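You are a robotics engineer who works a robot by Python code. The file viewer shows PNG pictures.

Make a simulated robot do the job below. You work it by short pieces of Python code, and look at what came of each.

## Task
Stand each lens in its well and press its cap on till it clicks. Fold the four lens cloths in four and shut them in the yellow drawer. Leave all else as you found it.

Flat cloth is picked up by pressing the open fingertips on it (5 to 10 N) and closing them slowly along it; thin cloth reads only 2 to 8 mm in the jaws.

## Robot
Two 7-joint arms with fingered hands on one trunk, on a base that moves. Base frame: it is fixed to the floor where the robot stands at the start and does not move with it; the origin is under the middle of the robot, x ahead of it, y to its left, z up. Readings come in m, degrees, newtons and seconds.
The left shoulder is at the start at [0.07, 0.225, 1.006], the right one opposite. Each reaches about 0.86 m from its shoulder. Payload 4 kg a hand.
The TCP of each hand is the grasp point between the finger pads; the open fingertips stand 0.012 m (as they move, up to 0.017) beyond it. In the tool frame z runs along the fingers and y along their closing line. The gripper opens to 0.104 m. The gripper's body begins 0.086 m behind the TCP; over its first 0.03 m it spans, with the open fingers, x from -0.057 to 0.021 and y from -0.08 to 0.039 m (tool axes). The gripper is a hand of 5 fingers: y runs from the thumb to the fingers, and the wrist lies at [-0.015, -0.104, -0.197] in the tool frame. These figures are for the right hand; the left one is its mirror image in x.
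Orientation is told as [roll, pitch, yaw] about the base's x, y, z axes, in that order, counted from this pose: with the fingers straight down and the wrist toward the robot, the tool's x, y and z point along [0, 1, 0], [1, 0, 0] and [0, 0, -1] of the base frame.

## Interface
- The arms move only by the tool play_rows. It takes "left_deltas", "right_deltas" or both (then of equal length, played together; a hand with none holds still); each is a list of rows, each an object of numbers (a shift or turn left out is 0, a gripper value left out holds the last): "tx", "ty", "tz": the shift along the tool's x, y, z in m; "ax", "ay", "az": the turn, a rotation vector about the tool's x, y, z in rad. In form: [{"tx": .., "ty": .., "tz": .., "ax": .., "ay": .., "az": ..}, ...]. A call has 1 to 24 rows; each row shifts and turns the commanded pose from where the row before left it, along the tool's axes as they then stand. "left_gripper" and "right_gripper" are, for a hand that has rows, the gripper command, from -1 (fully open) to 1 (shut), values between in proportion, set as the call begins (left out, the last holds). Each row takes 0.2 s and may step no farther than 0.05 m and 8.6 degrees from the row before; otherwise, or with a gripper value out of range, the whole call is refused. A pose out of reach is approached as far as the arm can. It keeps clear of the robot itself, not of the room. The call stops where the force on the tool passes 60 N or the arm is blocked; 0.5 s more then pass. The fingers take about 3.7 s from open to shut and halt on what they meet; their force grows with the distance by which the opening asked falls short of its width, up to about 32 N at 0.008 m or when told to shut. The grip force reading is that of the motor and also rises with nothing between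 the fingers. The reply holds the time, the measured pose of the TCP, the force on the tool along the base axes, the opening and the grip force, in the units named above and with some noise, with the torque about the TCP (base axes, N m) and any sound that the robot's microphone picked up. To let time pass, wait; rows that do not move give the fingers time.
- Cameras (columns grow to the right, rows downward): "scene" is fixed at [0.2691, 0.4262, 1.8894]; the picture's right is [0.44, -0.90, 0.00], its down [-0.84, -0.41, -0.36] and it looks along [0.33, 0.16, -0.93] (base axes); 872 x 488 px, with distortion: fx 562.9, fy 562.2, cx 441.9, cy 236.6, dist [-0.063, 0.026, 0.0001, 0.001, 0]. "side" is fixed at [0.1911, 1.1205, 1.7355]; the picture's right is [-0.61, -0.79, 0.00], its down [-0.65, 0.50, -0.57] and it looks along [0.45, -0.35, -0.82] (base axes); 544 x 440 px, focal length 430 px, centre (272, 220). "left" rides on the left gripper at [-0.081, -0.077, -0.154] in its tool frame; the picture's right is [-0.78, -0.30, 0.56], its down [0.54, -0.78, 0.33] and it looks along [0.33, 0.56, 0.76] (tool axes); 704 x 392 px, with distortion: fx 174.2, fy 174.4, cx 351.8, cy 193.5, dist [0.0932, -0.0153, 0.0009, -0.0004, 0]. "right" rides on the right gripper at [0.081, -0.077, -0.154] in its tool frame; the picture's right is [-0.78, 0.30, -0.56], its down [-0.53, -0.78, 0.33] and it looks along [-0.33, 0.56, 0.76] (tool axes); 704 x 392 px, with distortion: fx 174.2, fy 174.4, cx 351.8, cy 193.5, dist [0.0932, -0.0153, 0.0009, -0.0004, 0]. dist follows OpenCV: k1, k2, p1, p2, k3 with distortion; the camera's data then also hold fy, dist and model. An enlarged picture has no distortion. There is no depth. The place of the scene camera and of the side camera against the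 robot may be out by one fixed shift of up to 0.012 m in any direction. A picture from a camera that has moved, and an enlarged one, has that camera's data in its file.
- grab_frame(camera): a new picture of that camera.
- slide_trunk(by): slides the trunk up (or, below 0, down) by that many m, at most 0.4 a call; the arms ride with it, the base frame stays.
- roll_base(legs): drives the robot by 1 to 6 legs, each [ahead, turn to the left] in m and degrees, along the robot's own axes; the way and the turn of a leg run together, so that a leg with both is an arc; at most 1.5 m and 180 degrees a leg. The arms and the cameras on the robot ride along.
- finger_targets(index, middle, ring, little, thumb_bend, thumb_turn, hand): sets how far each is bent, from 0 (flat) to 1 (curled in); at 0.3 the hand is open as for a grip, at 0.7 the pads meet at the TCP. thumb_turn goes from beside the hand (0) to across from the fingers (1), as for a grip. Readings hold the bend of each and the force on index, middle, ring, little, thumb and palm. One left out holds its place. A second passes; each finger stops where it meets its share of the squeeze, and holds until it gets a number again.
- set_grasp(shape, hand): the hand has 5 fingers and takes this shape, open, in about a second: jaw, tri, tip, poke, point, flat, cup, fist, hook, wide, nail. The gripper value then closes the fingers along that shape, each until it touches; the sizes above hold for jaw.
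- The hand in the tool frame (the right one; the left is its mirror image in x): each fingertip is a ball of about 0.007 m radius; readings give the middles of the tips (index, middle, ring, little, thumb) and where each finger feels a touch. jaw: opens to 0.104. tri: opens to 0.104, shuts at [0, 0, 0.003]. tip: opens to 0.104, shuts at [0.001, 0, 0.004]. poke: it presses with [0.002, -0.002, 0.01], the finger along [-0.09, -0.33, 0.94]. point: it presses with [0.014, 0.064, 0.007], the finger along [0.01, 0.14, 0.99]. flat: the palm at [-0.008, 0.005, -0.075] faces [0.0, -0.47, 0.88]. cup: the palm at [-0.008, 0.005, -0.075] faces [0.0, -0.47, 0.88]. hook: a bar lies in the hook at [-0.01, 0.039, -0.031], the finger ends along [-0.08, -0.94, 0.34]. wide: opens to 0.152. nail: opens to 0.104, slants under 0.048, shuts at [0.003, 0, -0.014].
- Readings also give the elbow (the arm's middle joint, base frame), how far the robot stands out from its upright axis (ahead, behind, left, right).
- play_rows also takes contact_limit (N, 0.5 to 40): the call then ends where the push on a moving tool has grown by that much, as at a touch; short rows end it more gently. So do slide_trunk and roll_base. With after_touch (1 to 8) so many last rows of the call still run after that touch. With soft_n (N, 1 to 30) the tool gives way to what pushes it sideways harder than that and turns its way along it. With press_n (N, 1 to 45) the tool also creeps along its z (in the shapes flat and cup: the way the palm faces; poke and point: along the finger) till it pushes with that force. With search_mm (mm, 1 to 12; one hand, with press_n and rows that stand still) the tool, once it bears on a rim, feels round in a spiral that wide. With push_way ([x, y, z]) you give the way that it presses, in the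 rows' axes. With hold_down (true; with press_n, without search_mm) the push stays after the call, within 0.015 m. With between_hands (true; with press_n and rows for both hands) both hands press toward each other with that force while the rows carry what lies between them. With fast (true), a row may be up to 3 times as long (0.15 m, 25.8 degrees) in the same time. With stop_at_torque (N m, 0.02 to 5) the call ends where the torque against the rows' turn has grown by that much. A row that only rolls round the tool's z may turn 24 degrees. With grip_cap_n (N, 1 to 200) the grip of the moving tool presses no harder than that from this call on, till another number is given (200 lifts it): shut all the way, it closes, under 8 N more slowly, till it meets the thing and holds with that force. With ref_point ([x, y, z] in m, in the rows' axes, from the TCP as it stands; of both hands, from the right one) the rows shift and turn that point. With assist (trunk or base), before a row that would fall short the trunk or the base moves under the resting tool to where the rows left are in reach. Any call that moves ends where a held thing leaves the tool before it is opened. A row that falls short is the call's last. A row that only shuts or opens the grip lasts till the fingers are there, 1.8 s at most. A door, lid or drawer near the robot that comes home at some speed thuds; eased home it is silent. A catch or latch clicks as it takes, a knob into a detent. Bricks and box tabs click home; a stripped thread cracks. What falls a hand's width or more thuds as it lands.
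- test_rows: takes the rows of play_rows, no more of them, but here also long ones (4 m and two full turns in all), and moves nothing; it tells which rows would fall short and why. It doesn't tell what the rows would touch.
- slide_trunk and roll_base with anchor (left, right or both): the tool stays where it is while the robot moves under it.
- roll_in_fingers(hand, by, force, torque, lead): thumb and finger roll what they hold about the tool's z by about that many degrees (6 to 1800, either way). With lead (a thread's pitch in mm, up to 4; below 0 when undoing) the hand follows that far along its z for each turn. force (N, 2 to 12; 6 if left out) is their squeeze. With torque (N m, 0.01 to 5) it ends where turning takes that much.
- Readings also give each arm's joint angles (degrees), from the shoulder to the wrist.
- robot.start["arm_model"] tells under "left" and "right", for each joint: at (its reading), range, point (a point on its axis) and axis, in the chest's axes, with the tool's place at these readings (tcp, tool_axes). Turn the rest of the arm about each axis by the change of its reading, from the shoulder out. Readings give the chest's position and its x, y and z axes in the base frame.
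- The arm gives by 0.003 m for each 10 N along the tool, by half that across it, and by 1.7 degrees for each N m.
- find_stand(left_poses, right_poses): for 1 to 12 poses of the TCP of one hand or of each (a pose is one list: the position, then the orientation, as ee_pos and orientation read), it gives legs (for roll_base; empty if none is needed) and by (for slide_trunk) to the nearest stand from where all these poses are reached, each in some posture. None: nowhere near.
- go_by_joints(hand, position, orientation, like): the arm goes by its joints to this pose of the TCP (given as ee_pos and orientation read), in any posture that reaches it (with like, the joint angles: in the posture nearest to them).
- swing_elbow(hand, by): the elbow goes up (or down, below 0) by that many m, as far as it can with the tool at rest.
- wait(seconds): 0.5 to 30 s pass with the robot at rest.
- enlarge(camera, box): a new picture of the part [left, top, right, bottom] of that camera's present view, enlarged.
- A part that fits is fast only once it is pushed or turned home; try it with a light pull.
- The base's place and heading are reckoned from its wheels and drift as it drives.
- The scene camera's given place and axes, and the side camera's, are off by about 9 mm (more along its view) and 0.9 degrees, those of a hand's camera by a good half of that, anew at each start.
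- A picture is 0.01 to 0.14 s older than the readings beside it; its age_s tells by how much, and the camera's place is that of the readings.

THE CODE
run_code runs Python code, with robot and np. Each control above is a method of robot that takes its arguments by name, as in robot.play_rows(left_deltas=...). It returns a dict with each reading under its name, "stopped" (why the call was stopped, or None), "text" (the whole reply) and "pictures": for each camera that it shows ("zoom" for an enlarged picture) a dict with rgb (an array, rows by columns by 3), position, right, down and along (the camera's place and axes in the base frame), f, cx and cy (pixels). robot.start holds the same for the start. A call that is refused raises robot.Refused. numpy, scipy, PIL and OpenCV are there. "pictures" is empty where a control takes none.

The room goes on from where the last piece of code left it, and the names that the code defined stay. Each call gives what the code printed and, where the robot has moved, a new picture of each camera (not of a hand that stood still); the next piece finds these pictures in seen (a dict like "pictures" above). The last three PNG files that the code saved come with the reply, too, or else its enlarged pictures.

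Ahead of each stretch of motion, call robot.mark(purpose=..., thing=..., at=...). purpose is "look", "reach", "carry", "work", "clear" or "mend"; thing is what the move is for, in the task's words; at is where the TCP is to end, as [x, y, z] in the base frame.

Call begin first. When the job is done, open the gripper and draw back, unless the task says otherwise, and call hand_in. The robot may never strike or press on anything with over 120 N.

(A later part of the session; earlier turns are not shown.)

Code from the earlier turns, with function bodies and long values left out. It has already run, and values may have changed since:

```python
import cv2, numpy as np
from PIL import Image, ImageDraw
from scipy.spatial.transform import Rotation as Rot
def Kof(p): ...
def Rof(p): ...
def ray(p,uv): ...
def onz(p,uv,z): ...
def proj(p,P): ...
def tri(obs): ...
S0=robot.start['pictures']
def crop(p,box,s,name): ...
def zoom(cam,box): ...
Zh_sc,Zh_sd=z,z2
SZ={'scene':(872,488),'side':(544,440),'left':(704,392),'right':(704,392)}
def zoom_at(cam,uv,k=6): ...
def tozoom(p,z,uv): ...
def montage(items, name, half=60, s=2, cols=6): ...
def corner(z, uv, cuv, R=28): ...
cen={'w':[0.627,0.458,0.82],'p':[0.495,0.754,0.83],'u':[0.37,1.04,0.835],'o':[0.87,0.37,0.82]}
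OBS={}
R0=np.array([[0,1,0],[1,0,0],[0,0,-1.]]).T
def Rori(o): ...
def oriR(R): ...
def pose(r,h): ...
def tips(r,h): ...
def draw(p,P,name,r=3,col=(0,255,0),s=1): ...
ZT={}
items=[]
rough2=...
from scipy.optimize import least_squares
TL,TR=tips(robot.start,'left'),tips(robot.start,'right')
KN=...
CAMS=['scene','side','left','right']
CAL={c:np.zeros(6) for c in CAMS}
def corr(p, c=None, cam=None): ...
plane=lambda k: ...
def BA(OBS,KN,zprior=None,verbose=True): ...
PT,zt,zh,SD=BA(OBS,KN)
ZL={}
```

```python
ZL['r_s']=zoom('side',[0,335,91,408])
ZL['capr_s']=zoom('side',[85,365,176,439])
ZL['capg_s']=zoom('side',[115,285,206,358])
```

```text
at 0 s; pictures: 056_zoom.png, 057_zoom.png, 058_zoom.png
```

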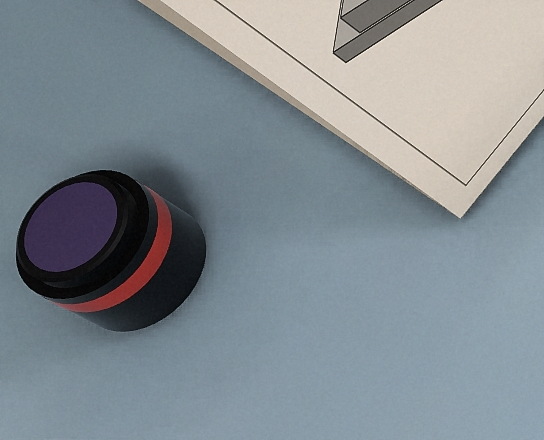

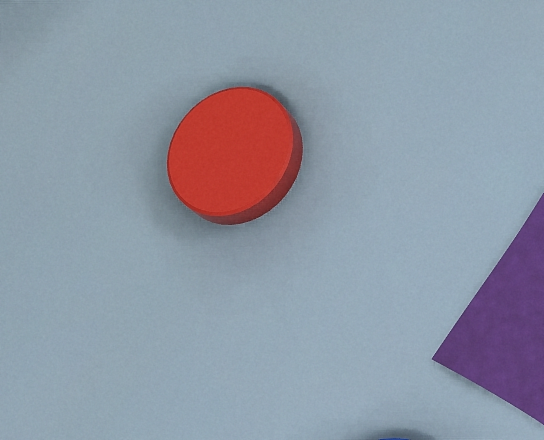

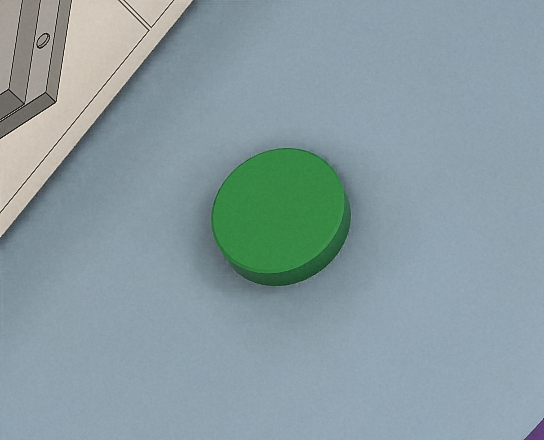

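```python
ZT_=0.822
def seg(z,seed,thr=18,w=(0.25,1,1),seeds=None):
    lab=cv2.cvtColor(cv2.GaussianBlur(z['rgb'],(0,0),0.8),cv2.COLOR_RGB2LAB).astype(float)
    m=np.zeros(lab.shape[:2],bool)
    for s in [seed]+(seeds or []):
        c=lab[s[1]-2:s[1]+3,s[0]-2:s[0]+3].reshape(-1,3).mean(0)
        m|=np.linalg.norm((lab-c)*w,axis=2)<thr
    n,L=cv2.connectedComponents(m.astype(np.uint8)); return L==L[seed[1],seed[0]]
def contour(m,hull=False):
    cs,_=cv2.findContours(m.astype(np.uint8),cv2.RETR_EXTERNAL,cv2.CHAIN_APPROX_NONE)
    c=max(cs,key=len)
    return c.reshape(-1,2).astype(float)
def circ(c,r,zz,n=72):
    a=np.linspace(0,2*np.pi,n,endpoint=False); return np.c_[c[0]+r*np.cos(a),c[1]+r*np.sin(a),np.full(n,zz)]
def hulld(p,P,pts):
    h=cv2.convexHull(proj(p,P).astype(np.float32)).reshape(-1,2).astype(float)
    e=np.roll(h,-1,0)-h; n=np.c_[e[:,1],-e[:,0]]; n/=np.linalg.norm(n,axis=1,keepdims=True)+1e-12
    if ((h.mean(0)-h)*n).sum(1).mean()>0: n=-n
    return ((pts[:,None,:]-h[None])*n[None]).sum(2).max(1)+0.5
def darkseg(z,seed,thr=62):
    g=cv2.GaussianBlur(z['rgb'],(0,0),0.8).astype(float); m=(g[...,1]<thr)
    n,L=cv2.connectedComponents(cv2.morphologyEx(m.astype(np.uint8),cv2.MORPH_CLOSE,np.ones((3,3)))); return L==L[seed[1],seed[0]]
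def fit_lens(views,c0):
    D=[]
    for z,gs,bs,ex in views:
        g=contour(seg(z,gs,14))[::4]
        m=darkseg(z,gs)|seg(z,bs,25)|seg(z,gs,14)
        sil=cv2.convexHull(contour(m).astype(np.float32)).reshape(-1,2).astype(float)
        if ex: sil=sil[ex(sil)]
        D.append((corr(z),g,sil))
    def res(x):
        c=x[:2]; H,rg,rb,hb,rn=x[2:]; r=[]
        for p,g,sil in D:
            r+=list(hulld(p,circ(c,rg,ZT_+H),g))
            r+=list(hulld(p,np.r_[circ(c,rb,ZT_),circ(c,rb,ZT_+hb),circ(c,rn,ZT_+H)],sil))
        r.append((H-hb-0.01)/0.003)
        return np.array(r)
    s=least_squares(res,[c0[0],c0[1],0.06,0.02,0.026,0.05,0.022],x_scale=0.001,loss='soft_l1',diff_step=1e-4)
    print(s.x,'rms',np.sqrt((s.fun**2).mean())); return s.x
LB=fit_lens([(ZL['gb'],(338,95),(440,110),None)],onz(corr(ZL['gb']),(338,95),0.88))
LG=fit_lens([(ZL['gb'],(275,365),(372,380),None)],onz(corr(ZL['gb']),(275,365),0.88))
LR=fit_lens([(ZL['r'],(385,205),(445,265),lambda s:s[:,0]<490),(ZL['r_s'],(70,226),(150,260),None)],onz(corr(ZL['r']),(385,205),0.88))
def fit_cap(views):
    D=[(corr(z),contour(seg(z,s,22,w=(0.1,1,1),seeds=s2))[::4]) for z,s,s2 in views]
    c0=onz(D[0][0],views[0][1],0.84)
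    def res(x): return np.concatenate([hulld(p,np.r_[circ(x[:2],x[2],ZT_),circ(x[:2],x[2],ZT_+x[3])],g) for p,g in D])
    s=least_squares(res,[c0[0],c0[1],0.025,0.016],x_scale=0.001,loss='soft_l1',diff_step=1e-4); print(s.x,np.sqrt((s.fun**2).mean())); return s.x
CR=fit_cap([(ZL['caps'],(366,134),[(400,180)]),(ZL['capr_s'],(230,150),[(270,205)])])
CG=fit_cap([(ZL['caps'],(753,90),[(790,140)]),(ZL['capg_s'],(278,210),[(310,272)])])
CB=fit_cap([(ZL['caps'],(138,388),[(190,440)])])
# wells
def fit_circle(views,zz):
    P=np.concatenate([onz(corr(z),pts,zz) for z,pts in views])[:,:2]
    s=least_squares(lambda x:np.linalg.norm(P-x[:2],axis=1)-x[2],np.r_[P.mean(0),0.02]); print(s.x,np.abs(s.fun).max()); return s.x
WR=fit_circle([(Zh_sc,[(172,190),(274.5,187),(225,144),(221,234.5)]),(Zh_sd,[(154,288),(223.5,287),(188,258),(189,317)])],zh)
WG=fit_circle([(Zh_sc,[(367,196),(486.5,195),(428,143),(425,248)]),(Zh_sd,[(224,191),(301,191),(262,160),(262,223)])],zh)
WB=fit_circle([(Zh_sc,[(563.5,203),(699,202),(632,142),(630,261)]),(Zh_sd,[(289,102),(372.5,102),(331,70),(331,134)])],zh)
```

```text
[0.3022 1.2584 0.0258 0.0222 0.0287 0.0172 0.0241] rms 0.26405970090286507
[0.2048 1.2113 0.0259 0.0186 0.0251 0.0172 0.0206] rms 0.3048376847438413
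[0.7006 1.3842 0.0523 0.0147 0.0207 0.0453 0.0167] rms 2.32142365585812
[0.5495 1.2293 0.0209 0.0138] 0.7824115244376426
[0.6342 1.0938 0.0247 0.0142] 0.6057276503946076
[0.4147 1.2455 0.0281 0.0132] 0.35383066209074393
[0.7295 0.8913 0.0223] 0.0005204428264407486
[0.7632 0.8102 0.0259] 0.0003508561746434907
[0.7973 0.7287 0.029 ] 0.0005521514340273599
at 0 s; pictures: none, as the robot has not moved
```

```python
def fit_lens(views,c0):
    D=[]
    for z,gs,bs,ls,ex in views:
        g=contour(seg(z,gs,14))[::4]
        m=darkseg(z,gs,50)|darkseg(z,ls,50)|seg(z,bs,25)|seg(z,gs,14)
        m=cv2.morphologyEx(m.astype(np.uint8),cv2.MORPH_CLOSE,np.ones((9,9)))
        sil=cv2.convexHull(contour(m).astype(np.float32)).reshape(-1,2).astype(float)
        if ex: sil=sil[ex(sil)]
        D.append((corr(z),g,sil))
    def res(x):
        c=x[:2]; H,rg,rb,hb,rn=x[2:]; r=[]
        for p,g,sil in D:
            r+=list(hulld(p,circ(c,rg,ZT_+H),g))
            r+=list(hulld(p,np.r_[circ(c,rb,ZT_),circ(c,rb,ZT_+hb),circ(c,rn,ZT_+H)],sil))
        r.append((H-hb-0.01)/0.003)
        return np.array(r)
    s=least_squares(res,[c0[0],c0[1],0.055,0.02,0.026,0.045,0.022],x_scale=0.001,loss='soft_l1',diff_step=1e-4)
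    print(s.x,'rms',np.sqrt((s.fun**2).mean())); return s.x
LB=fit_lens([(ZL['gb'],(338,95),(440,110),(455,150),None)],onz(corr(ZL['gb']),(338,95),0.88))
LG=fit_lens([(ZL['gb'],(275,365),(372,380),(395,410),None)],onz(corr(ZL['gb']),(275,365),0.88))
LR=fit_lens([(ZL['r'],(385,205),(445,265),(450,305),lambda s:s[:,0]<490),(ZL['r_s'],(70,226),(150,260),(165,295),None)],onz(corr(ZL['r']),(385,205),0.88))
csc,csd,clf,crt=[corr(S0[c]) for c in CAMS]
TC=onz(csc,[(31,333),(122,27),(722,41),(777,366)],ZT_); print(TC)
for a,b in ((0,3),(1,2),(0,1),(3,2)): d=TC[b]-TC[a]; print(np.degrees(np.arctan2(d[1],d[0])),np.linalg.norm(d))
Zd={'sc':zoom('scene',[550,335,695,416]),'l':zoom('left',[400,90,600,235]),'r':zoom('right',[20,120,360,260])}
```

```text
[0.2989 1.137  0.1754 0.0189 0.1488 0.1415 0.0243] rms 11.746528765103976
[0.2086 1.1726 0.0764 0.0177 0.1023 0.0664 0.1648] rms 44.09677233364122
[0.7005 1.3842 0.0524 0.0147 0.0205 0.0458 0.0168] rms 43.91549727808303
[[ 0.1206  1.2418  0.822 ]
 [ 0.8007  1.5277  0.822 ]
 [ 1.3486  0.2165  0.822 ]
 [ 0.6608 -0.0695  0.822 ]]
-67.60794059216518 1.4182754146266552
-67.32383833859735 1.4210233883173355
22.799014810185334 0.7378305552960934
22.585136027187232 0.744862317005433
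at 0 s; pictures: 059_zoom.png, 060_zoom.png, 061_zoom.png
```

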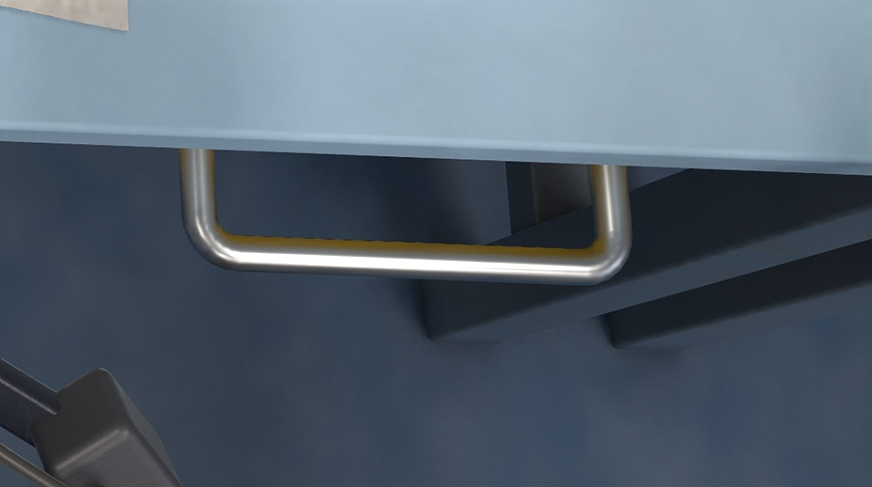

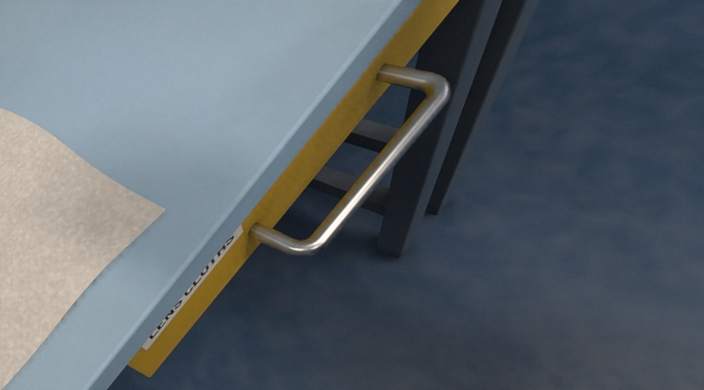

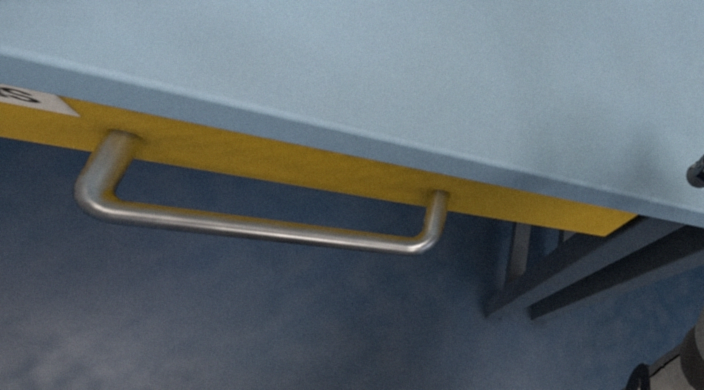

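```python
def fit_lens2(views,c0):
    D=[(corr(z),contour(seg(z,gs,14))[::6],np.array(sil,float)) for z,gs,sil in views]
    def res(x):
        c=x[:2]; H,rg,rb,hb,rn=x[2:]; r=[]
        for p,g,sil in D:
            r+=list(hulld(p,circ(c,rg,ZT_+H),g))
            r+=list(hulld(p,np.r_[circ(c,rb,ZT_),circ(c,rb,ZT_+hb),circ(c,rn,ZT_+H)],sil))
        r.append((H-hb-0.008)/0.002); r.append((rb-rn-0.004)/0.001)
        return np.array(r)
    s=least_squares(res,[c0[0],c0[1],0.055,0.02,0.026,0.045,0.022],x_scale=0.001,loss='soft_l1',diff_step=1e-4)
    print(s.x,'rms',np.sqrt((s.fun**2).mean())); return s.x
LB=fit_lens2([(ZL['gb'],(338,95),[(275,110),(368,33),(410,46),(472,81),(491,120),(470,172),(410,204),(375,199),(300,164)])],onz(corr(ZL['gb']),(338,95),0.88))
LG=fit_lens2([(ZL['gb'],(275,365),[(218,380),(305,306),(347,317),(410,347),(426,381),(405,432),(350,459),(310,452),(243,424)])],onz(corr(ZL['gb']),(275,365),0.88))
LR=fit_lens2([(ZL['r'],(385,205),[(341,218),(395,171),(447,190),(445,333),(410,319),(350,252),(490,315)]),(ZL['r_s'],(70,226),[(16,255),(104,170),(140,182),(206,250),(125,331),(35,293),(180,305)])],onz(corr(ZL['r']),(385,205),0.88))
HEAD=22.6
Rt=Rot.from_euler('z',HEAD,degrees=True).as_matrix()
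def B(u,v=None,z=None):
    p=np.array(u,float) if v is None else np.array([u,v,z],float)
    return p@Rt.T
def T(p):
    p=np.array(p,float)
    if p.shape[-1]==2: return p@Rt[:2,:2]
    return p@Rt
for n in 'LB LG LR CB CG CR WB WG WR'.split(): print(n,T(globals()[n][:2]),globals()[n][2:])
PT['uNL']=onz(corr(OBS['uNL']['scene'][0]),OBS['uNL']['scene'][1],zt)
for k in PT: print(k,T(PT[k]))
print(T(TC))
for nm,o in {'postL':[(Zd['l'],(254,231)),(Zd['r'],(122,138))],'postR':[(Zd['l'],(382,72)),(Zd['r'],(440,194))],
 'cornerL':[(Zd['l'],(308,247)),(Zd['r'],(92,201)),(Zd['sc'],(208,244))],'cornerR':[(Zd['l'],(441,87)),(Zd['r'],(424,243)),(Zd['sc'],(605,259))]}.items():
    X,e=tri([(corr(z),uv) for z,uv in o]); print(nm,T(X),e)
```

```text
[0.3017 1.2386 0.0502 0.0216 0.0286 0.0414 0.0237] rms 0.36117244639852103
[0.2067 1.1924 0.0505 0.0181 0.0247 0.0411 0.0204] rms 0.3989396194026808
[0.7004 1.3841 0.0526 0.0147 0.0209 0.045  0.0166] rms 0.7089276556742605
LB [0.7545 1.0275] [0.0502 0.0216 0.0286 0.0414 0.0237]
LG [0.649  1.0214] [0.0505 0.0181 0.0247 0.0411 0.0204]
LR [1.1785 1.0086] [0.0526 0.0147 0.0209 0.045  0.0166]
CB [0.8615 0.9905] [0.0281 0.0132]
CG [1.0059 0.766 ] [0.0247 0.0142]
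CR [0.9797 0.9237] [0.0209 0.0138]
WB [1.0161 0.3663] [0.029]
WG [1.016  0.4546] [0.0259]
WR [1.016  0.5425] [0.0223]
wFL [0.881  0.302  0.8241]
wFR [0.8721 0.053  0.8231]
wNR [0.6196 0.0647 0.8235]
wNL [0.6283 0.3141 0.8236]
pFL [0.8743 0.6289 0.8235]
pFR [0.8786 0.3799 0.8231]
pNR [0.6264 0.378  0.8228]
pNL [0.6217 0.6274 0.8233]
uFR [0.8697 0.6914 0.8234]
uNR [0.6179 0.7073 0.8234]
uFL [0.8825 0.9409 0.8234]
oN [0.9038 0.0274 0.8268]
cFL [ 0.9186 -0.4269  0.8218]
cNL [ 0.6343 -0.4079  0.8216]
hFL [1.0558 0.5849 0.8516]
hFR [1.0557 0.3207 0.8517]
hNR [0.9601 0.3205 0.8516]
hNL [0.9603 0.5848 0.8516]
uNL [0.6307 0.9564 0.8234]
[[ 0.5885  1.1001  0.822 ]
 [ 1.3263  1.1027  0.822 ]
 [ 1.3282 -0.3183  0.822 ]
 [ 0.5834 -0.3181  0.822 ]]
postL [0.6051 0.0218 0.7212] [0.0, 0.0]
postR [ 0.6049 -0.1189  0.7241] [0.0002, 0.0002]
cornerL [0.5678 0.0181 0.7263] [0.0009, 0.0017, 0.0021]
cornerR [ 0.5677 -0.1153  0.7267] [0.0003, 0.0014, 0.0017]
at 0 s; pictures: none, as the robot has not moved
```

```python
AM=robot.start['arm_model']
def fk(h,q,full=False):
    m=AM[h]; R=np.eye(3); t=np.zeros(3); pts=[];axs=[]
    for i in range(7):
        a=np.array(m['axis'][i]); a=a/np.linalg.norm(a); p=np.array(m['point'][i])
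        pts.append(R@p+t); axs.append(R@a)
        Ri=Rot.from_rotvec(a*np.radians(q[i]-m['at'][i])).as_matrix()
        t=R@(p-Ri@p)+t; R=R@Ri
    P=R@np.array(m['tcp'])+t; Rr=R@np.array(m['tool_axes']).T
    return (P,Rr,np.array(pts),np.array(axs)) if full else (P,Rr)
def ik(h,P,R,q0,it=60,margin=3):
    rg=np.array(AM[h]['range']); lo,hi=rg[:,0]+margin,rg[:,1]-margin; q=np.array(q0,float); mid=rg.mean(1); sp=(hi-lo)/2
    for k in range(it):
        p,r,pts,axs=fk(h,q,True)
        e=np.r_[P-p,0.25*Rot.from_matrix(R@r.T).as_rotvec()]
        J=np.r_[np.cross(axs,p-pts).T,0.25*axs.T]
        Ji=J.T@np.linalg.inv(J@J.T+1e-4*np.eye(6))
        g=-((q-mid)/sp)**5*0.15 if k<it-10 else np.zeros(7)
        dq=Ji@e+(np.eye(7)-Ji@J)@g
        dq*=min(1,0.3/(np.abs(dq).max()+1e-9)); q=np.clip(q+np.degrees(dq),lo,hi)
    p,r=fk(h,q); return q,np.linalg.norm(P-p),np.degrees(np.linalg.norm(Rot.from_matrix(R@r.T).as_rotvec()))
for h in ('left','right'):
    p,r,pts,axs=fk(h,AM[h]['at'],True); print(h,np.linalg.norm(pts[3]-pts[1]),np.linalg.norm(pts[5]-pts[3]),(pts[5]-p)@r)
# board
for nm,o in {'BL':[(csc,(163,111)),(csd,(77,370))],'BR':[(csc,(352,114)),(csd,(193,227))]}.items(): X,e=tri(o); print(nm,T(X),e)
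BRp=T(onz(csd,(193,227),ZT_)); print(BRp)
v=ray(csd,(121,131)); o=T(csd['position']); v=T(v); print('top right',o+v*(BRp[1]-o[1])/v[1])
print('back foot',T(onz(csc,(359,44),ZT_)))
print('cams',T(csc['position']),T(csd['position']))
print('drawer left bottom',)
for z,uv in ((Zd['l'],(150,377)),(Zd['r'],(606,236))):
    p=corr(z); v=T(ray(p,uv)); o=T(p['position']); print(o+v*(0.605-o[0])/v[0])
print('legs',T(onz(csc,[(216,374),(652,391),(622,390)],0)))
print('cabinet',T(onz(csc,[(40,124),(0,91)],0.8)),T(onz(csc,[(84,150),(30,318)],0)))
z=zoom('side',[400,200,544,440]); z=zoom('left',[480,200,704,392]); z=zoom('scene',[0,60,300,420])
```

```text
left 0.3306209612229691 0.31067829019743237 [ 0.015  -0.1044 -0.1972]
right 0.33067930083390457 0.31059546036605234 [-0.0151 -0.1044 -0.1972]
BL [1.0895 0.9402 0.8318] [0.0024, 0.0024]
BR [1.0967 0.521  0.822 ] [0.0008, 0.0008]
[1.0976 0.5207 0.822 ]
top right [1.2401 0.5207 1.0909]
back foot [1.2856 0.5241 0.822 ]
cams [0.4232 0.2891 1.8694] [0.6092 0.9665 1.7463]
drawer left bottom
[0.605  0.1571 0.6936]
[ 0.605  -0.2538  0.6938]
legs [[ 0.6137  1.059   0.    ]
 [ 0.6165 -0.3691  0.    ]
 [ 0.6168 -0.2714  0.    ]]
cabinet [[1.0664 1.2431 0.8   ]
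 [1.1537 1.3702 0.8   ]] [[ 1.4351  1.7399  0.    ]
 [ 0.77    1.7559 -0.    ]]
at 0 s; pictures: 062_zoom.png, 063_zoom.png, 064_zoom.png
```

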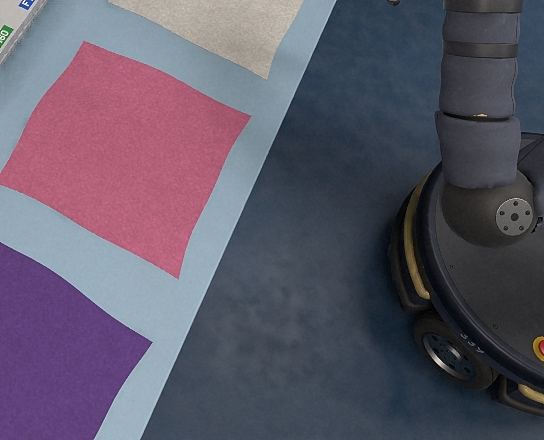

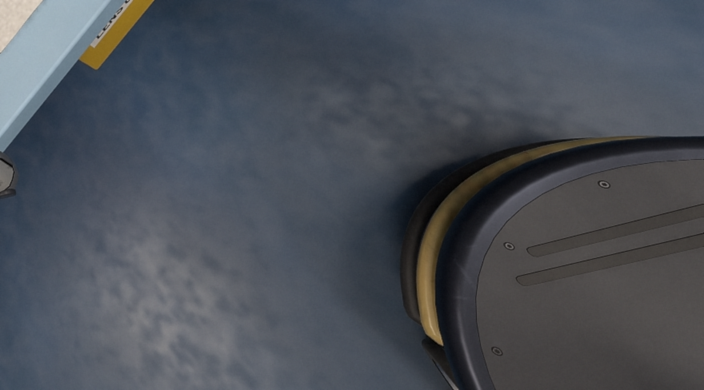

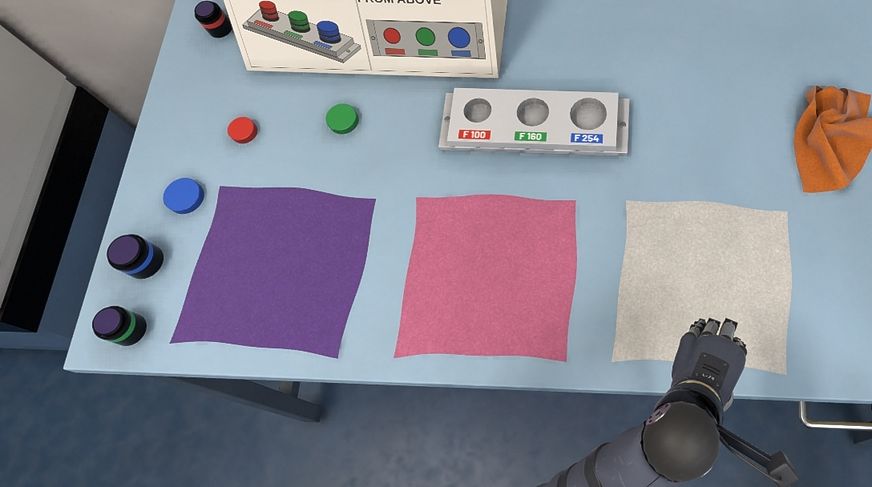

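```python
def Ry(yaw,pitch=0,roll=0):
    # tool orientation in table axes; pitch>0 swings the fingers forward, away from the robot
    return Rot.from_euler('z',yaw,degrees=True).as_matrix()@Rot.from_euler('y',-pitch,degrees=True).as_matrix()@Rot.from_euler('x',roll,degrees=True).as_matrix()@R0
QS={'left':[[30,40,-20,90,70,-70,20],[60,30,30,80,-60,70,-120],list(AM['left']['at'])],'right':[list(AM['right']['at']),[40,40,-30,90,-120,70,-150]]}
def check(h,stand,zs,P,R,q0=None):
    Rb=Rot.from_euler('z',stand[2],degrees=True).as_matrix()
    p=Rb.T@(np.array(P)-[stand[0],stand[1],zs]); r=Rb.T@R
    q,e,a=ik(h,p,r,AM[h]['at'] if q0 is None else q0)
    pts=fk(h,q,True)[2]; el=Rb@pts[3]+[stand[0],stand[1],zs]
    return q,e,a,el
stand=(0.36,0.63,-15); zs=1.17
L=[('red',(1.1785,1.0086,.866),10),('green',(.649,1.0214,.866),35),('blue',(.7545,1.0275,.866),30),('wb',(1.016,.366,.875),-35),('wb hi',(1.016,.366,.95),-35),('wr',(1.016,.5425,.875),-25),('cb',(.8615,.99,.84),20),('cg',(1.006,.766,.84),0),('cr',(.98,.924,.84),5),
('uFL',(.86,.92,.84),0),('uNL',(.64,.93,.84),0),('pFL',(.86,.6,.84),-10),('pNL',(.64,.6,.84),-20),('wFL',(.86,.29,.84),-25),('wNL',(.64,.29,.84),-25)]
for n,P,y in L:
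    q,e,a,el=check('left',stand,zs,P,Ry(y)); print(n,q.round(),round(e,3),round(a,1),el.round(2))
for n,P,y in [('uFR',(.86,.72,.84),20),('uNR',(.64,.72,.84),20),('pFR',(.86,.4,.84),0),('pNR',(.64,.4,.84),0),('wFR',(.86,.08,.84),-20),('wNR',(.64,.08,.84),-20),('or',(.95,0,.84),-30),('handle',(.563,-.02,.724),0),('handle o',(.33,-.02,.724),0)]:
    q,e,a,el=check('right',stand,zs,P,Ry(y)); print(n,q.round(),round(e,3),round(a,1),el.round(2))
```

```text
red [ 61.  40. -26.  35.  38. -57.   7.] 0.0 0.0 [0.76 0.97 1.06]
green [-40.  -2.  60. 141.  28. -87.  18.] 0.078 12.6 [0.29 0.89 0.91]
blue [-33.  25.  46. 140.  26. -90.  32.] 0.0 0.0 [0.38 1.01 0.92]
wb [ 72.  -5. -70.  45.  44. -59.  31.] 0.0 0.0 [0.77 0.7  1.07]
wb hi [ 79.  -4. -70.  49.  49. -65.  32.] 0.0 0.0 [0.79 0.71 1.11]
wr [ 60.  23. -60.  83.  36. -72.  40.] 0.0 0.0 [0.78 0.87 1.02]
cb [-24.  48.  24. 125.  28. -79.  46.] 0.0 0.0 [0.48 1.09 0.97]
cg [ 39.  47. -43. 101.  30. -76.  53.] 0.0 0.0 [0.7  1.01 1.  ]
cr [ 14.  64. -19. 105.  39. -66.  46.] 0.0 0.0 [0.61 1.1  1.03]
uFL [-23.  53.  16. 128.  35. -72.  37.] 0.0 0.0 [0.5  1.1  0.98]
uNL [-50. -10.  50. 141.  42. -74. -14.] 0.098 14.8 [0.24 0.85 0.95]
pFL [ 48.  34. -68. 118.  22. -93.  75.] 0.0 0.0 [0.74 0.94 0.99]
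pNL [  -8.   10.  -55.  141.  -29. -105.   36.] 0.023 4.1 [0.47 0.88 0.84]
wFL [ 67. -14. -82.  60.  30. -74.  68.] 0.0 0.0 [0.74 0.66 1.05]
wNL [ 58. -20. -92.  84.  22. -98.  90.] 0.027 2.4 [0.7  0.64 1.01]
uFR [  83.   -9. -107.   84. -133.   60. -105.] 0.0 0.0 [0.7  0.38 1.12]
uNR [  84.  -15. -114.  120. -143.   85.  -69.] 0.0 0.0 [0.7  0.41 1.13]
pFR [  77.   39.  -98.  108. -140.   61. -110.] 0.0 0.0 [0.57 0.14 1.11]
pNR [  56.   61.  -95.  141. -161.   79. -100.] 0.055 9.1 [0.44 0.09 1.07]
wFR [  75.   62.  -93.   84. -120.   43. -138.] 0.0 0.0 [0.46 0.08 1.13]
wNR [  41.   98.  -72.  118. -134.   31. -126.] 0.0 0.0 [0.27 0.08 1.2 ]
or [  78.   40.  -93.   41. -102.   40. -157.] 0.0 0.0 [0.57 0.14 1.11]
handle [ -54.  102.  -13.   83. -137.  -21. -133.] 0.0 0.0 [0.35 0.07 1.19]
handle o [   8.  100. -101.   80. -125.  -48. -155.] 0.0 0.0 [0.28 0.08 1.21]
at 0 s; pictures: none, as the robot has not moved
```

```python
L=[('green',(.649,1.0214,.858),0),('green hi',(.649,1.0214,.93),0),('blue',(.7545,1.0275,.858),0),('red',(1.1785,1.0086,.858),10),('wb',(1.016,.366,.87),-35),('wb hi',(1.016,.366,.94),-35),('cb',(.8615,.99,.84),5),('uNL',(.64,.93,.84),0),('pNL',(.64,.6,.84),-20)]
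for stand,zs in (((0.35,0.63,-15),1.2),((0.35,0.64,-18),1.22),((0.36,0.62,-12),1.18)):
    print(stand,zs)
    for n,P,y in L:
        q,e,a,el=check('left',stand,zs,P,Ry(y)); print('  ',n,q.round(),round(e,3),round(a,1),el.round(2))
def oriT(R): return [float(x) for x in oriR(Rt@R)]
r=robot.find_stand(left_poses=[list(map(float,B(P)))+oriT(Ry(y)) for n,P,y in L[:7]])
print(r)
```

```text
(0.35, 0.63, -15) 1.2
   green [-39.   1.  65. 139.  54. -81. -23.] 0.0 0.0 [0.29 0.9  0.94]
   green hi [-41.  11.  74. 141.  64. -90. -11.] 0.022 4.3 [0.3  0.96 0.95]
   blue [-31.  20.  51. 129.  45. -79.  -7.] 0.0 0.0 [0.37 0.99 0.93]
   red [ 67.  34. -25.  16.  38. -46.  -2.] 0.0 0.0 [0.78 0.93 1.11]
   wb [ 70.  -8. -69.  36.  43. -53.  27.] 0.0 0.0 [0.75 0.69 1.09]
   wb hi [ 75.  -5. -69.  43.  47. -61.  29.] 0.0 0.0 [0.77 0.7  1.12]
   cb [-22.  41.  26. 118.  35. -70.  22.] 0.0 0.0 [0.46 1.07 0.97]
   uNL [-49.  -7.  44. 141.  37. -69. -13.] 0.063 9.0 [0.24 0.87 0.97]
   pNL [  -5.   17.  -56.  141.  -24. -100.   44.] 0.0 0.0 [0.48 0.91 0.88]
(0.35, 0.64, -18) 1.22
   green [-40.  -5.  66. 138.  53. -78. -27.] 0.0 0.0 [0.29 0.89 0.96]
   green hi [-41.   3.  75. 141.  62. -88. -16.] 0.021 4.0 [0.3  0.93 0.97]
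   blue [-31.  14.  53. 129.  44. -78. -11.] 0.0 0.0 [0.37 0.97 0.94]
   red [ 59.  39. -23.  24.  38. -48.   3.] 0.0 0.0 [0.77 0.95 1.1 ]
   wb [ 67.  -6. -67.  37.  40. -52.  29.] 0.0 0.0 [0.76 0.69 1.1 ]
   wb hi [ 73.  -3. -68.  45.  43. -61.  31.] 0.0 0.0 [0.78 0.7  1.13]
   cb [-24.  34.  30. 118.  31. -70.  17.] 0.0 0.0 [0.46 1.04 0.97]
   uNL [-53. -10.  42. 141.  36. -62. -14.] 0.047 6.4 [0.23 0.87 1.01]
   pNL [ -8.  17. -55. 138. -27. -96.  47.] 0.0 0.0 [0.48 0.92 0.9 ]
(0.36, 0.62, -12) 1.18
   green [-39.   6.  65. 140.  57. -84. -20.] 0.0 0.0 [0.29 0.92 0.92]
   green hi [-42.  16.  75. 141.  68. -91.  -8.] 0.023 4.7 [0.3  0.98 0.94]
   blue [-31.  25.  50. 130.  48. -81.  -4.] 0.0 0.0 [0.37 1.01 0.92]
   red [ 67.  33. -27.  21.  38. -50.  -0.] 0.0 0.0 [0.77 0.94 1.09]
   wb [ 71.  -9. -71.  40.  45. -56.  29.] 0.0 0.0 [0.76 0.69 1.08]
   wb hi [ 78.  -7. -72.  45.  50. -62.  30.] 0.0 0.0 [0.77 0.7  1.12]
   cb [-22.  47.  23. 119.  38. -71.  25.] 0.0 0.0 [0.46 1.08 0.97]
   uNL [-47.  -5.  47. 141.  40. -75. -14.] 0.079 11.8 [0.24 0.86 0.95]
   pNL [  -3.   15.  -58.  141.  -24. -104.   41.] 0.017 2.9 [0.48 0.89 0.86]
{'stopped': None, 'text': 'legs: [[0.0, 66.0], [0.7387, 0.0], [0.0, -66.0]]\nby: 0.1', 'legs': [[0.0, 66.0], [0.7387, 0.0], [0.0, -66.0]], 'by': 0.1, 'pictures': {}}
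at 0 s; pictures: scene, side
```

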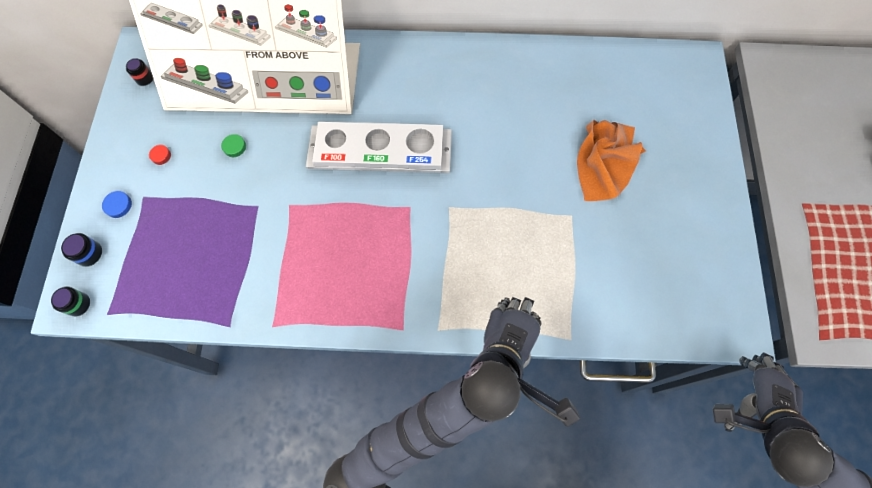

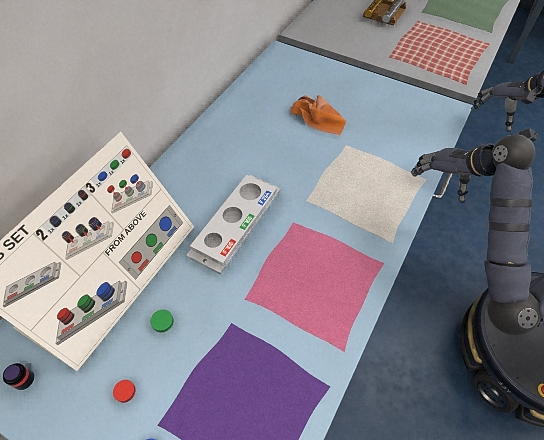

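```python
def drive_sim(p,legs):
    x,y,th=p
    for d,a in legs:
        a=np.radians(a); t=np.radians(th)
        if abs(a)<1e-6: x+=d*np.cos(t); y+=d*np.sin(t)
        else: x+=d/a*(np.sin(t+a)-np.sin(t)); y+=-d/a*(np.cos(t+a)-np.cos(t))
        th+=np.degrees(a)
    return np.array([x,y,th])
def show(r,hs=('left','right'),extra=()):
    print('t',r['t'],'stopped',r['stopped'])
    for h in hs:
        print(' ',h,'pos',W(r[h+'_ee_pos']),'ypr',ypr(WR_(Rori(r[h+'_orientation']))).round(1),'F',r[h+'_contact_force'],'w',r[h+'_grip_width'],'g',r[h+'_gripper_force'],r[h+'_finger forces'],'elb',W(r[h+'_elbow']).round(2),'q',np.round(r[h+'_joint angles']))
    for l in r['text'].split('\n'):
        if not l.startswith(('left_','right_','t:','chest axes','trunk travel','stands out')): print('  |',l)
# DR: odometry frame -> start frame (x,y,z shift, yaw)
DR=np.zeros(4)
def Rz(d): return Rot.from_euler('z',d,degrees=True).as_matrix()
def W(p): return T(np.array(p,float)@Rz(DR[3]).T+DR[:3])
def Winv(p): return (B(p)-DR[:3])@Rz(DR[3])
def WR_(R): return Rt.T@Rz(DR[3])@R
def WRinv(R): return Rz(DR[3]).T@Rt@R
def ypr(R):
    e=Rot.from_matrix(R@R0.T).as_euler('xyz',degrees=True); return np.array([e[2],-e[1],e[0]])
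goal=B(0.355,0.635,0)[:2]; gh=HEAD-16; goal0=goal-0.08*np.array([np.cos(np.radians(gh)),np.sin(np.radians(gh))])
p0=robot.start['robot x, y, heading']
mk=lambda x:[[0.0,x[0]],[x[1],0.0],[0.0,x[2]]]
s=least_squares(lambda x:(drive_sim(p0,mk(x))-[*goal0,gh])*[1,1,.01],[90,.7,-80]); legs=[[round(float(a),4),round(float(b),2)] for a,b in mk(s.x)]; print(legs)
robot.mark(purpose='reach',thing='blue lens',at=[float(x) for x in B(0.7545,1.0275,0.86)])
r=robot.slide_trunk(by=0.185); 
r=robot.roll_base(legs=legs); show(r); print(r['stands out']); last=r
```

```text
[[0.0, 89.7], [0.7126, 0.0], [0.0, -83.2]]
t 14.4 stopped None
  left pos [0.8436 0.8822 1.1308] ypr [-17.9  -0.    0.1] F [-1.0, -0.6, -2.7] w 0.1035 g 0.1 [0.0, 0.0, 0.1, 0.0, 0.1, 0.1] elb [0.6  1.11 1.12] q [  45.   69.   -8.  116.   72. -100.   28.]
  right pos [0.8195 0.4846 1.0597] ypr [-18.  -0.   0.] F [0.6, -0.1, 0.3] w 0.1038 g 0.0 [0.0, 0.1, 0.0, 0.1, 0.0, 0.1] elb [0.56 0.25 1.17] q [  85.   16.  -72.   97. -130.   98. -108.]
  | robot x, y, heading: [0.0007, 0.7066, 4.9]
  | chest position: [0.0046, 0.7093, 1.1915]
[0.64, 0.27, 0.61, 0.36]
at 14 s; pictures: scene, right, left, side
```

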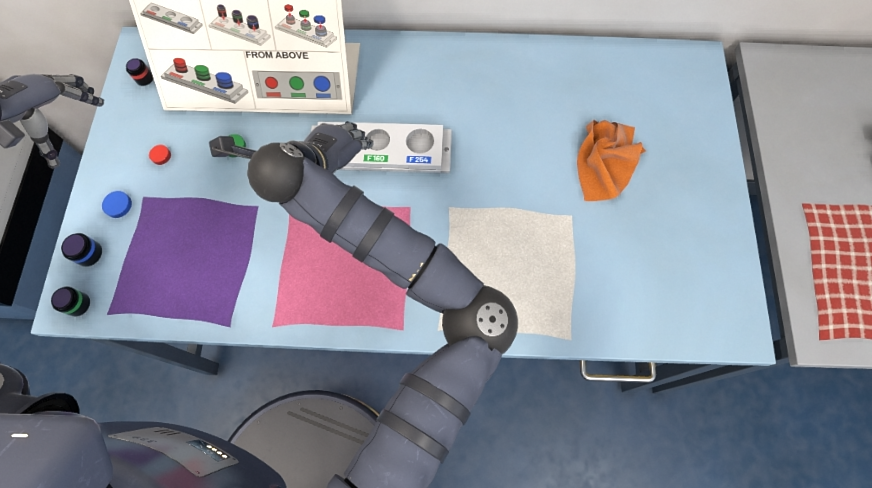

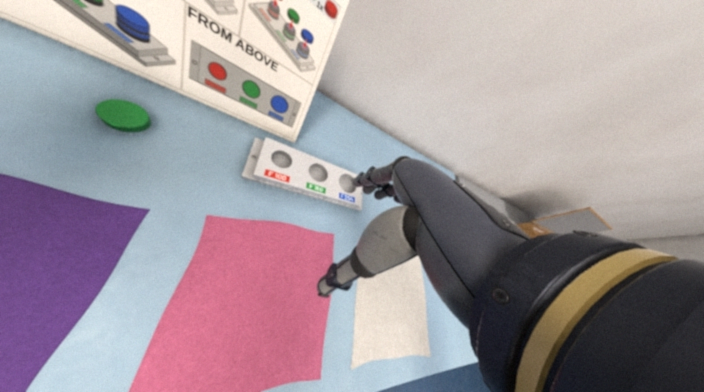

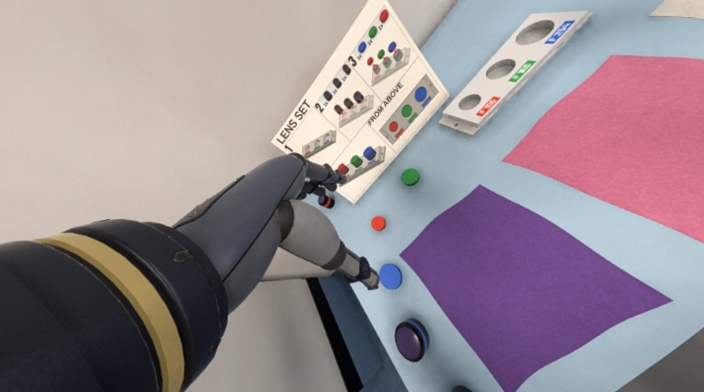

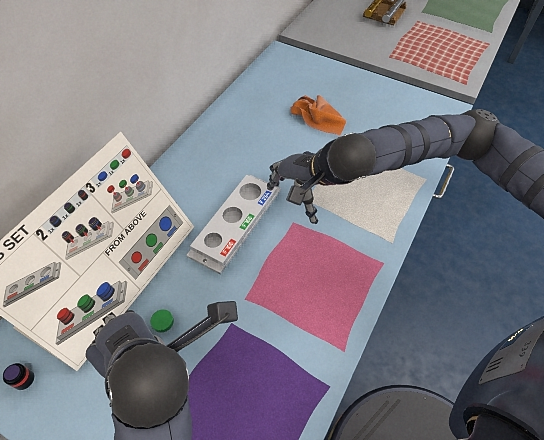

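```python
def getpic(cam):
    r=robot.grab_frame(camera=cam); p=r['pictures'][cam]; p['cam']=cam; return p
EP=1
DRS={0:np.zeros(4),1:np.zeros(4)}
def corr2(p,c=None,d=None):
    q=corr(p,c)
    if p['cam'] in('left','right'):
        if d is None: d=DRS[p.get('ep',0)]
        R=Rz(d[3]); q['position']=R@q['position']+d[:3]
        for k in('right','down','along'): q[k]=R@q[k]
    return q
_zoom=zoom
def zoom(cam,box):
    p=_zoom(cam,box); p['ep']=EP; return p
_getpic=getpic
def getpic(cam):
    p=_getpic(cam); p['ep']=EP; return p
def find_corners(cam,rough,k=4):
    p=getpic(cam); out=[]
    for key,uv in rough.items():
        z=zoom_at(cam,uv,k); q=tozoom(p,z,uv); c=proj(corr2(z),cen[key[0]])
        out.append((z,corner(z,q,c,R=22),key+' '+cam))
    return out
items=find_corners('left',{'uFL':(400,256),'uFR':(481,185),'uNR':(672,300),'pFL':(503,160),'pFR':(611,55),'wFL':(650,14)})+find_corners('right',{'uFR':(150,209),'pFL':(207,215),'pFR':(334,233),'pNR':(321,378),'wNL':(352,367),'wNR':(430,357)})
montage(items,'m.png',half=40,s=2,cols=6)
Z1l=zoom('left',[400,0,640,140]); Z1r=zoom('right',[225,125,385,215])
Image.fromarray(Z1l['rgb']).save('a.png'); Image.fromarray(Z1r['rgb']).save('b.png')
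```

```text
at 14 s; pictures: m.png, a.png, b.png
```

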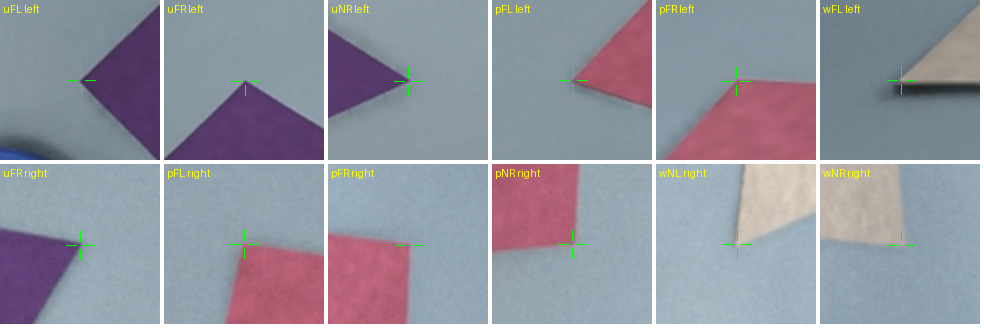

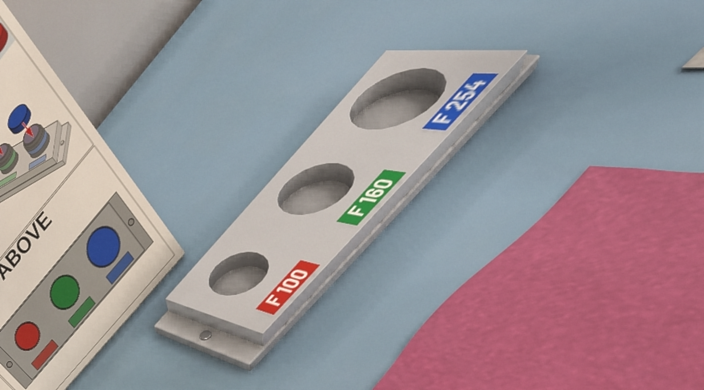

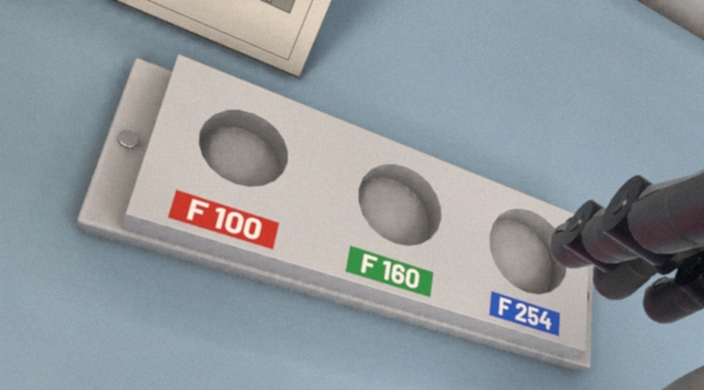

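```python
def addobs(items):
    for z,uv,lab in items:
        k,cam=lab.split(); OBS.setdefault(k,{})[cam+str(len(OBS.get(k,{})))]=(z,np.array(uv,float))
addobs(items)
addobs([(Z1l,(165,299),'hFL left'),(Z1l,(387,50.5),'hFR left'),(Z1l,(527,50),'hNR left'),(Z1l,(263,334),'hNL left'),(Z1r,(178,55),'hFL right'),(Z1r,(125,213),'hNL right'),(Z1r,(586,352),'hNR right')])
KN=[k if len(k)==5 else (*k,0) for k in KN]
ZPRIOR=None
def BA(verbose=True):
    global PT,zt,zh,DR
    keys=[k for k in OBS if len(OBS[k])>1]
    X0=np.array([PT[k] if k in PT else tri([(corr2(z),uv) for z,uv in OBS[k].values()])[0] for k in keys])
    eps=[e for e in DRS if e>0]; n0=26+4*len(eps)
    def res(x,ret=False):
        C={c:x[6*i:6*i+6] for i,c in enumerate(CAMS)}; zt=x[24]; zh=x[25]; X=x[n0:].reshape(-1,3); r=[];lab=[]
        D={0:np.zeros(4)}; D.update({e:x[26+4*i:30+4*i]*[1,1,1,57.3] for i,e in enumerate(eps)})
        for e in eps: r+=list(D[e]/[.05,.05,.0007,3]); lab+=['ep']*4
        for c in CAMS:
            s=np.array([.008,.008,.013,.009,.009,.009])*(1 if c in('scene','side') else .45)
            r+=list(C[c]/s); lab+=[c]*6
        cache={}
        def cz(z):
            if id(z) not in cache: cache[id(z)]=corr2(z,C[z['cam']],D[z.get('ep',0)])
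            return cache[id(z)]
        for k,P in zip(keys,X):
            for nm,(z,uv) in OBS[k].items():
                e=(proj(cz(z),P)-uv)/(1.5 if z['cam'] in('scene','side') else z['f']*0.0025); r+=list(e); lab+=[k+nm]*2
            if plane(k): r.append((P[2]-zt)/0.001); lab.append(k+'z')
            if k[0]=='h': r.append((P[2]-zh)/0.0003); lab.append(k+'z')
        for z,uv,P,s,e in KN: r+=list((proj(cz(z),Rz(D[e][3])@P+D[e][:3])-uv)/s); lab+=['kn'+z['cam']]*2
        if ZPRIOR: r.append((zt-ZPRIOR[0])/ZPRIOR[1]); lab.append('zp')
        return (np.array(r),lab) if ret else np.array(r)
    x0=np.r_[np.concatenate([CAL[c] for c in CAMS]),zt,zh,np.concatenate([DRS[e]/[1,1,1,57.3] for e in eps]),X0.ravel()]
    s=least_squares(res,x0,loss='soft_l1',f_scale=2,x_scale=0.01,max_nfev=25)
    sd_=np.sqrt(np.diag(np.linalg.inv(s.jac.T@s.jac)))
    for i,c in enumerate(CAMS): CAL[c]=s.x[6*i:6*i+6]
    for i,e in enumerate(eps): DRS[e]=s.x[26+4*i:30+4*i]*[1,1,1,57.3]
    zt,zh=s.x[24:26]; PT.update({k:P for k,P in zip(keys,s.x[n0:].reshape(-1,3))}); DR=DRS[EP]
    r,lab=res(s.x,True)
    if verbose:
        print('rms',np.sqrt((r**2).mean()),[(l,round(float(v),1)) for l,v in zip(lab,r) if abs(v)>2])
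        for i,c in enumerate(CAMS): print(c,CAL[c],sd_[6*i:6*i+6])
        print('zt',zt,sd_[24],'zh',zh,DRS)
BA()
r=robot.roll_base(legs=[[0.09,0.0]]); last=r; show(r); EP=2; DRS[2]=DRS[1].copy()
def auto_corners(cam,keys,k=4):
    p=getpic(cam); cp=corr2(p); W_,H_=SZ[cam]; rough={}
    for key in keys:
        uv=proj(cp,PT[key])
        if 3<uv[0]<W_-3 and 3<uv[1]<H_-3 and (PT[key]-cp['position'])@cp['along']>0.05: rough[key]=uv
    return find_corners(cam,rough,k)
items=auto_corners('left',['uFL','uFR','uNR','uNL','pFL','pFR'])+auto_corners('right',['uFR','uFL','pFL','pFR','pNR','wNL','wFL'])
montage(items,'m.png',half=40,s=2,cols=7)
```

```text
rms 0.5171460211744587 [('scene', -2.0)]
scene [ 0.0012 -0.0039  0.0258  0.0123  0.0007 -0.0181] [0.0026 0.0043 0.0026 0.0038 0.0022 0.0021]
side [-0.0044 -0.0012 -0.0066 -0.0063 -0.0002  0.0011] [0.0041 0.0027 0.0034 0.0024 0.0028 0.0023]
left [ 0.0019  0.0028 -0.0038  0.0004 -0.007  -0.0036] [0.0009 0.0008 0.0012 0.0025 0.0025 0.0017]
right [ 0.0029  0.0015 -0.0004  0.0022 -0.0024  0.0013] [0.0009 0.0009 0.0012 0.003  0.0028 0.0023]
zt 0.8228842872563885 0.0015325553408158115 zh 0.8512489842076191 {0: array([0., 0., 0., 0.]), 1: array([0.0163, 0.0033, 0.0004, 0.3786])}
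t 16.1 stopped None
  left pos [0.9373 0.8581 1.1319] ypr [-17.5   0.1   0.1] F [1.6, -0.6, -0.8] w 0.1038 g 0.0 [0.0, 0.1, 0.0, 0.0, 0.0, 0.0] elb [0.7  1.08 1.12] q [  45.   69.   -8.  116.   72. -100.   28.]
  right pos [0.9162 0.4603 1.0608] ypr [-17.5  -0.    0. ] F [0.6, -0.5, 0.9] w 0.1038 g 0.1 [0.0, 0.1, 0.0, 0.1, 0.0, 0.0] elb [0.66 0.22 1.17] q [  85.   16.  -72.   97. -130.   98. -108.]
  | robot x, y, heading: [0.0921, 0.7162, 5.0]
  | chest position: [0.0917, 0.716, 1.1915]
at 16 s; pictures: scene, right, left, side, m.png
```

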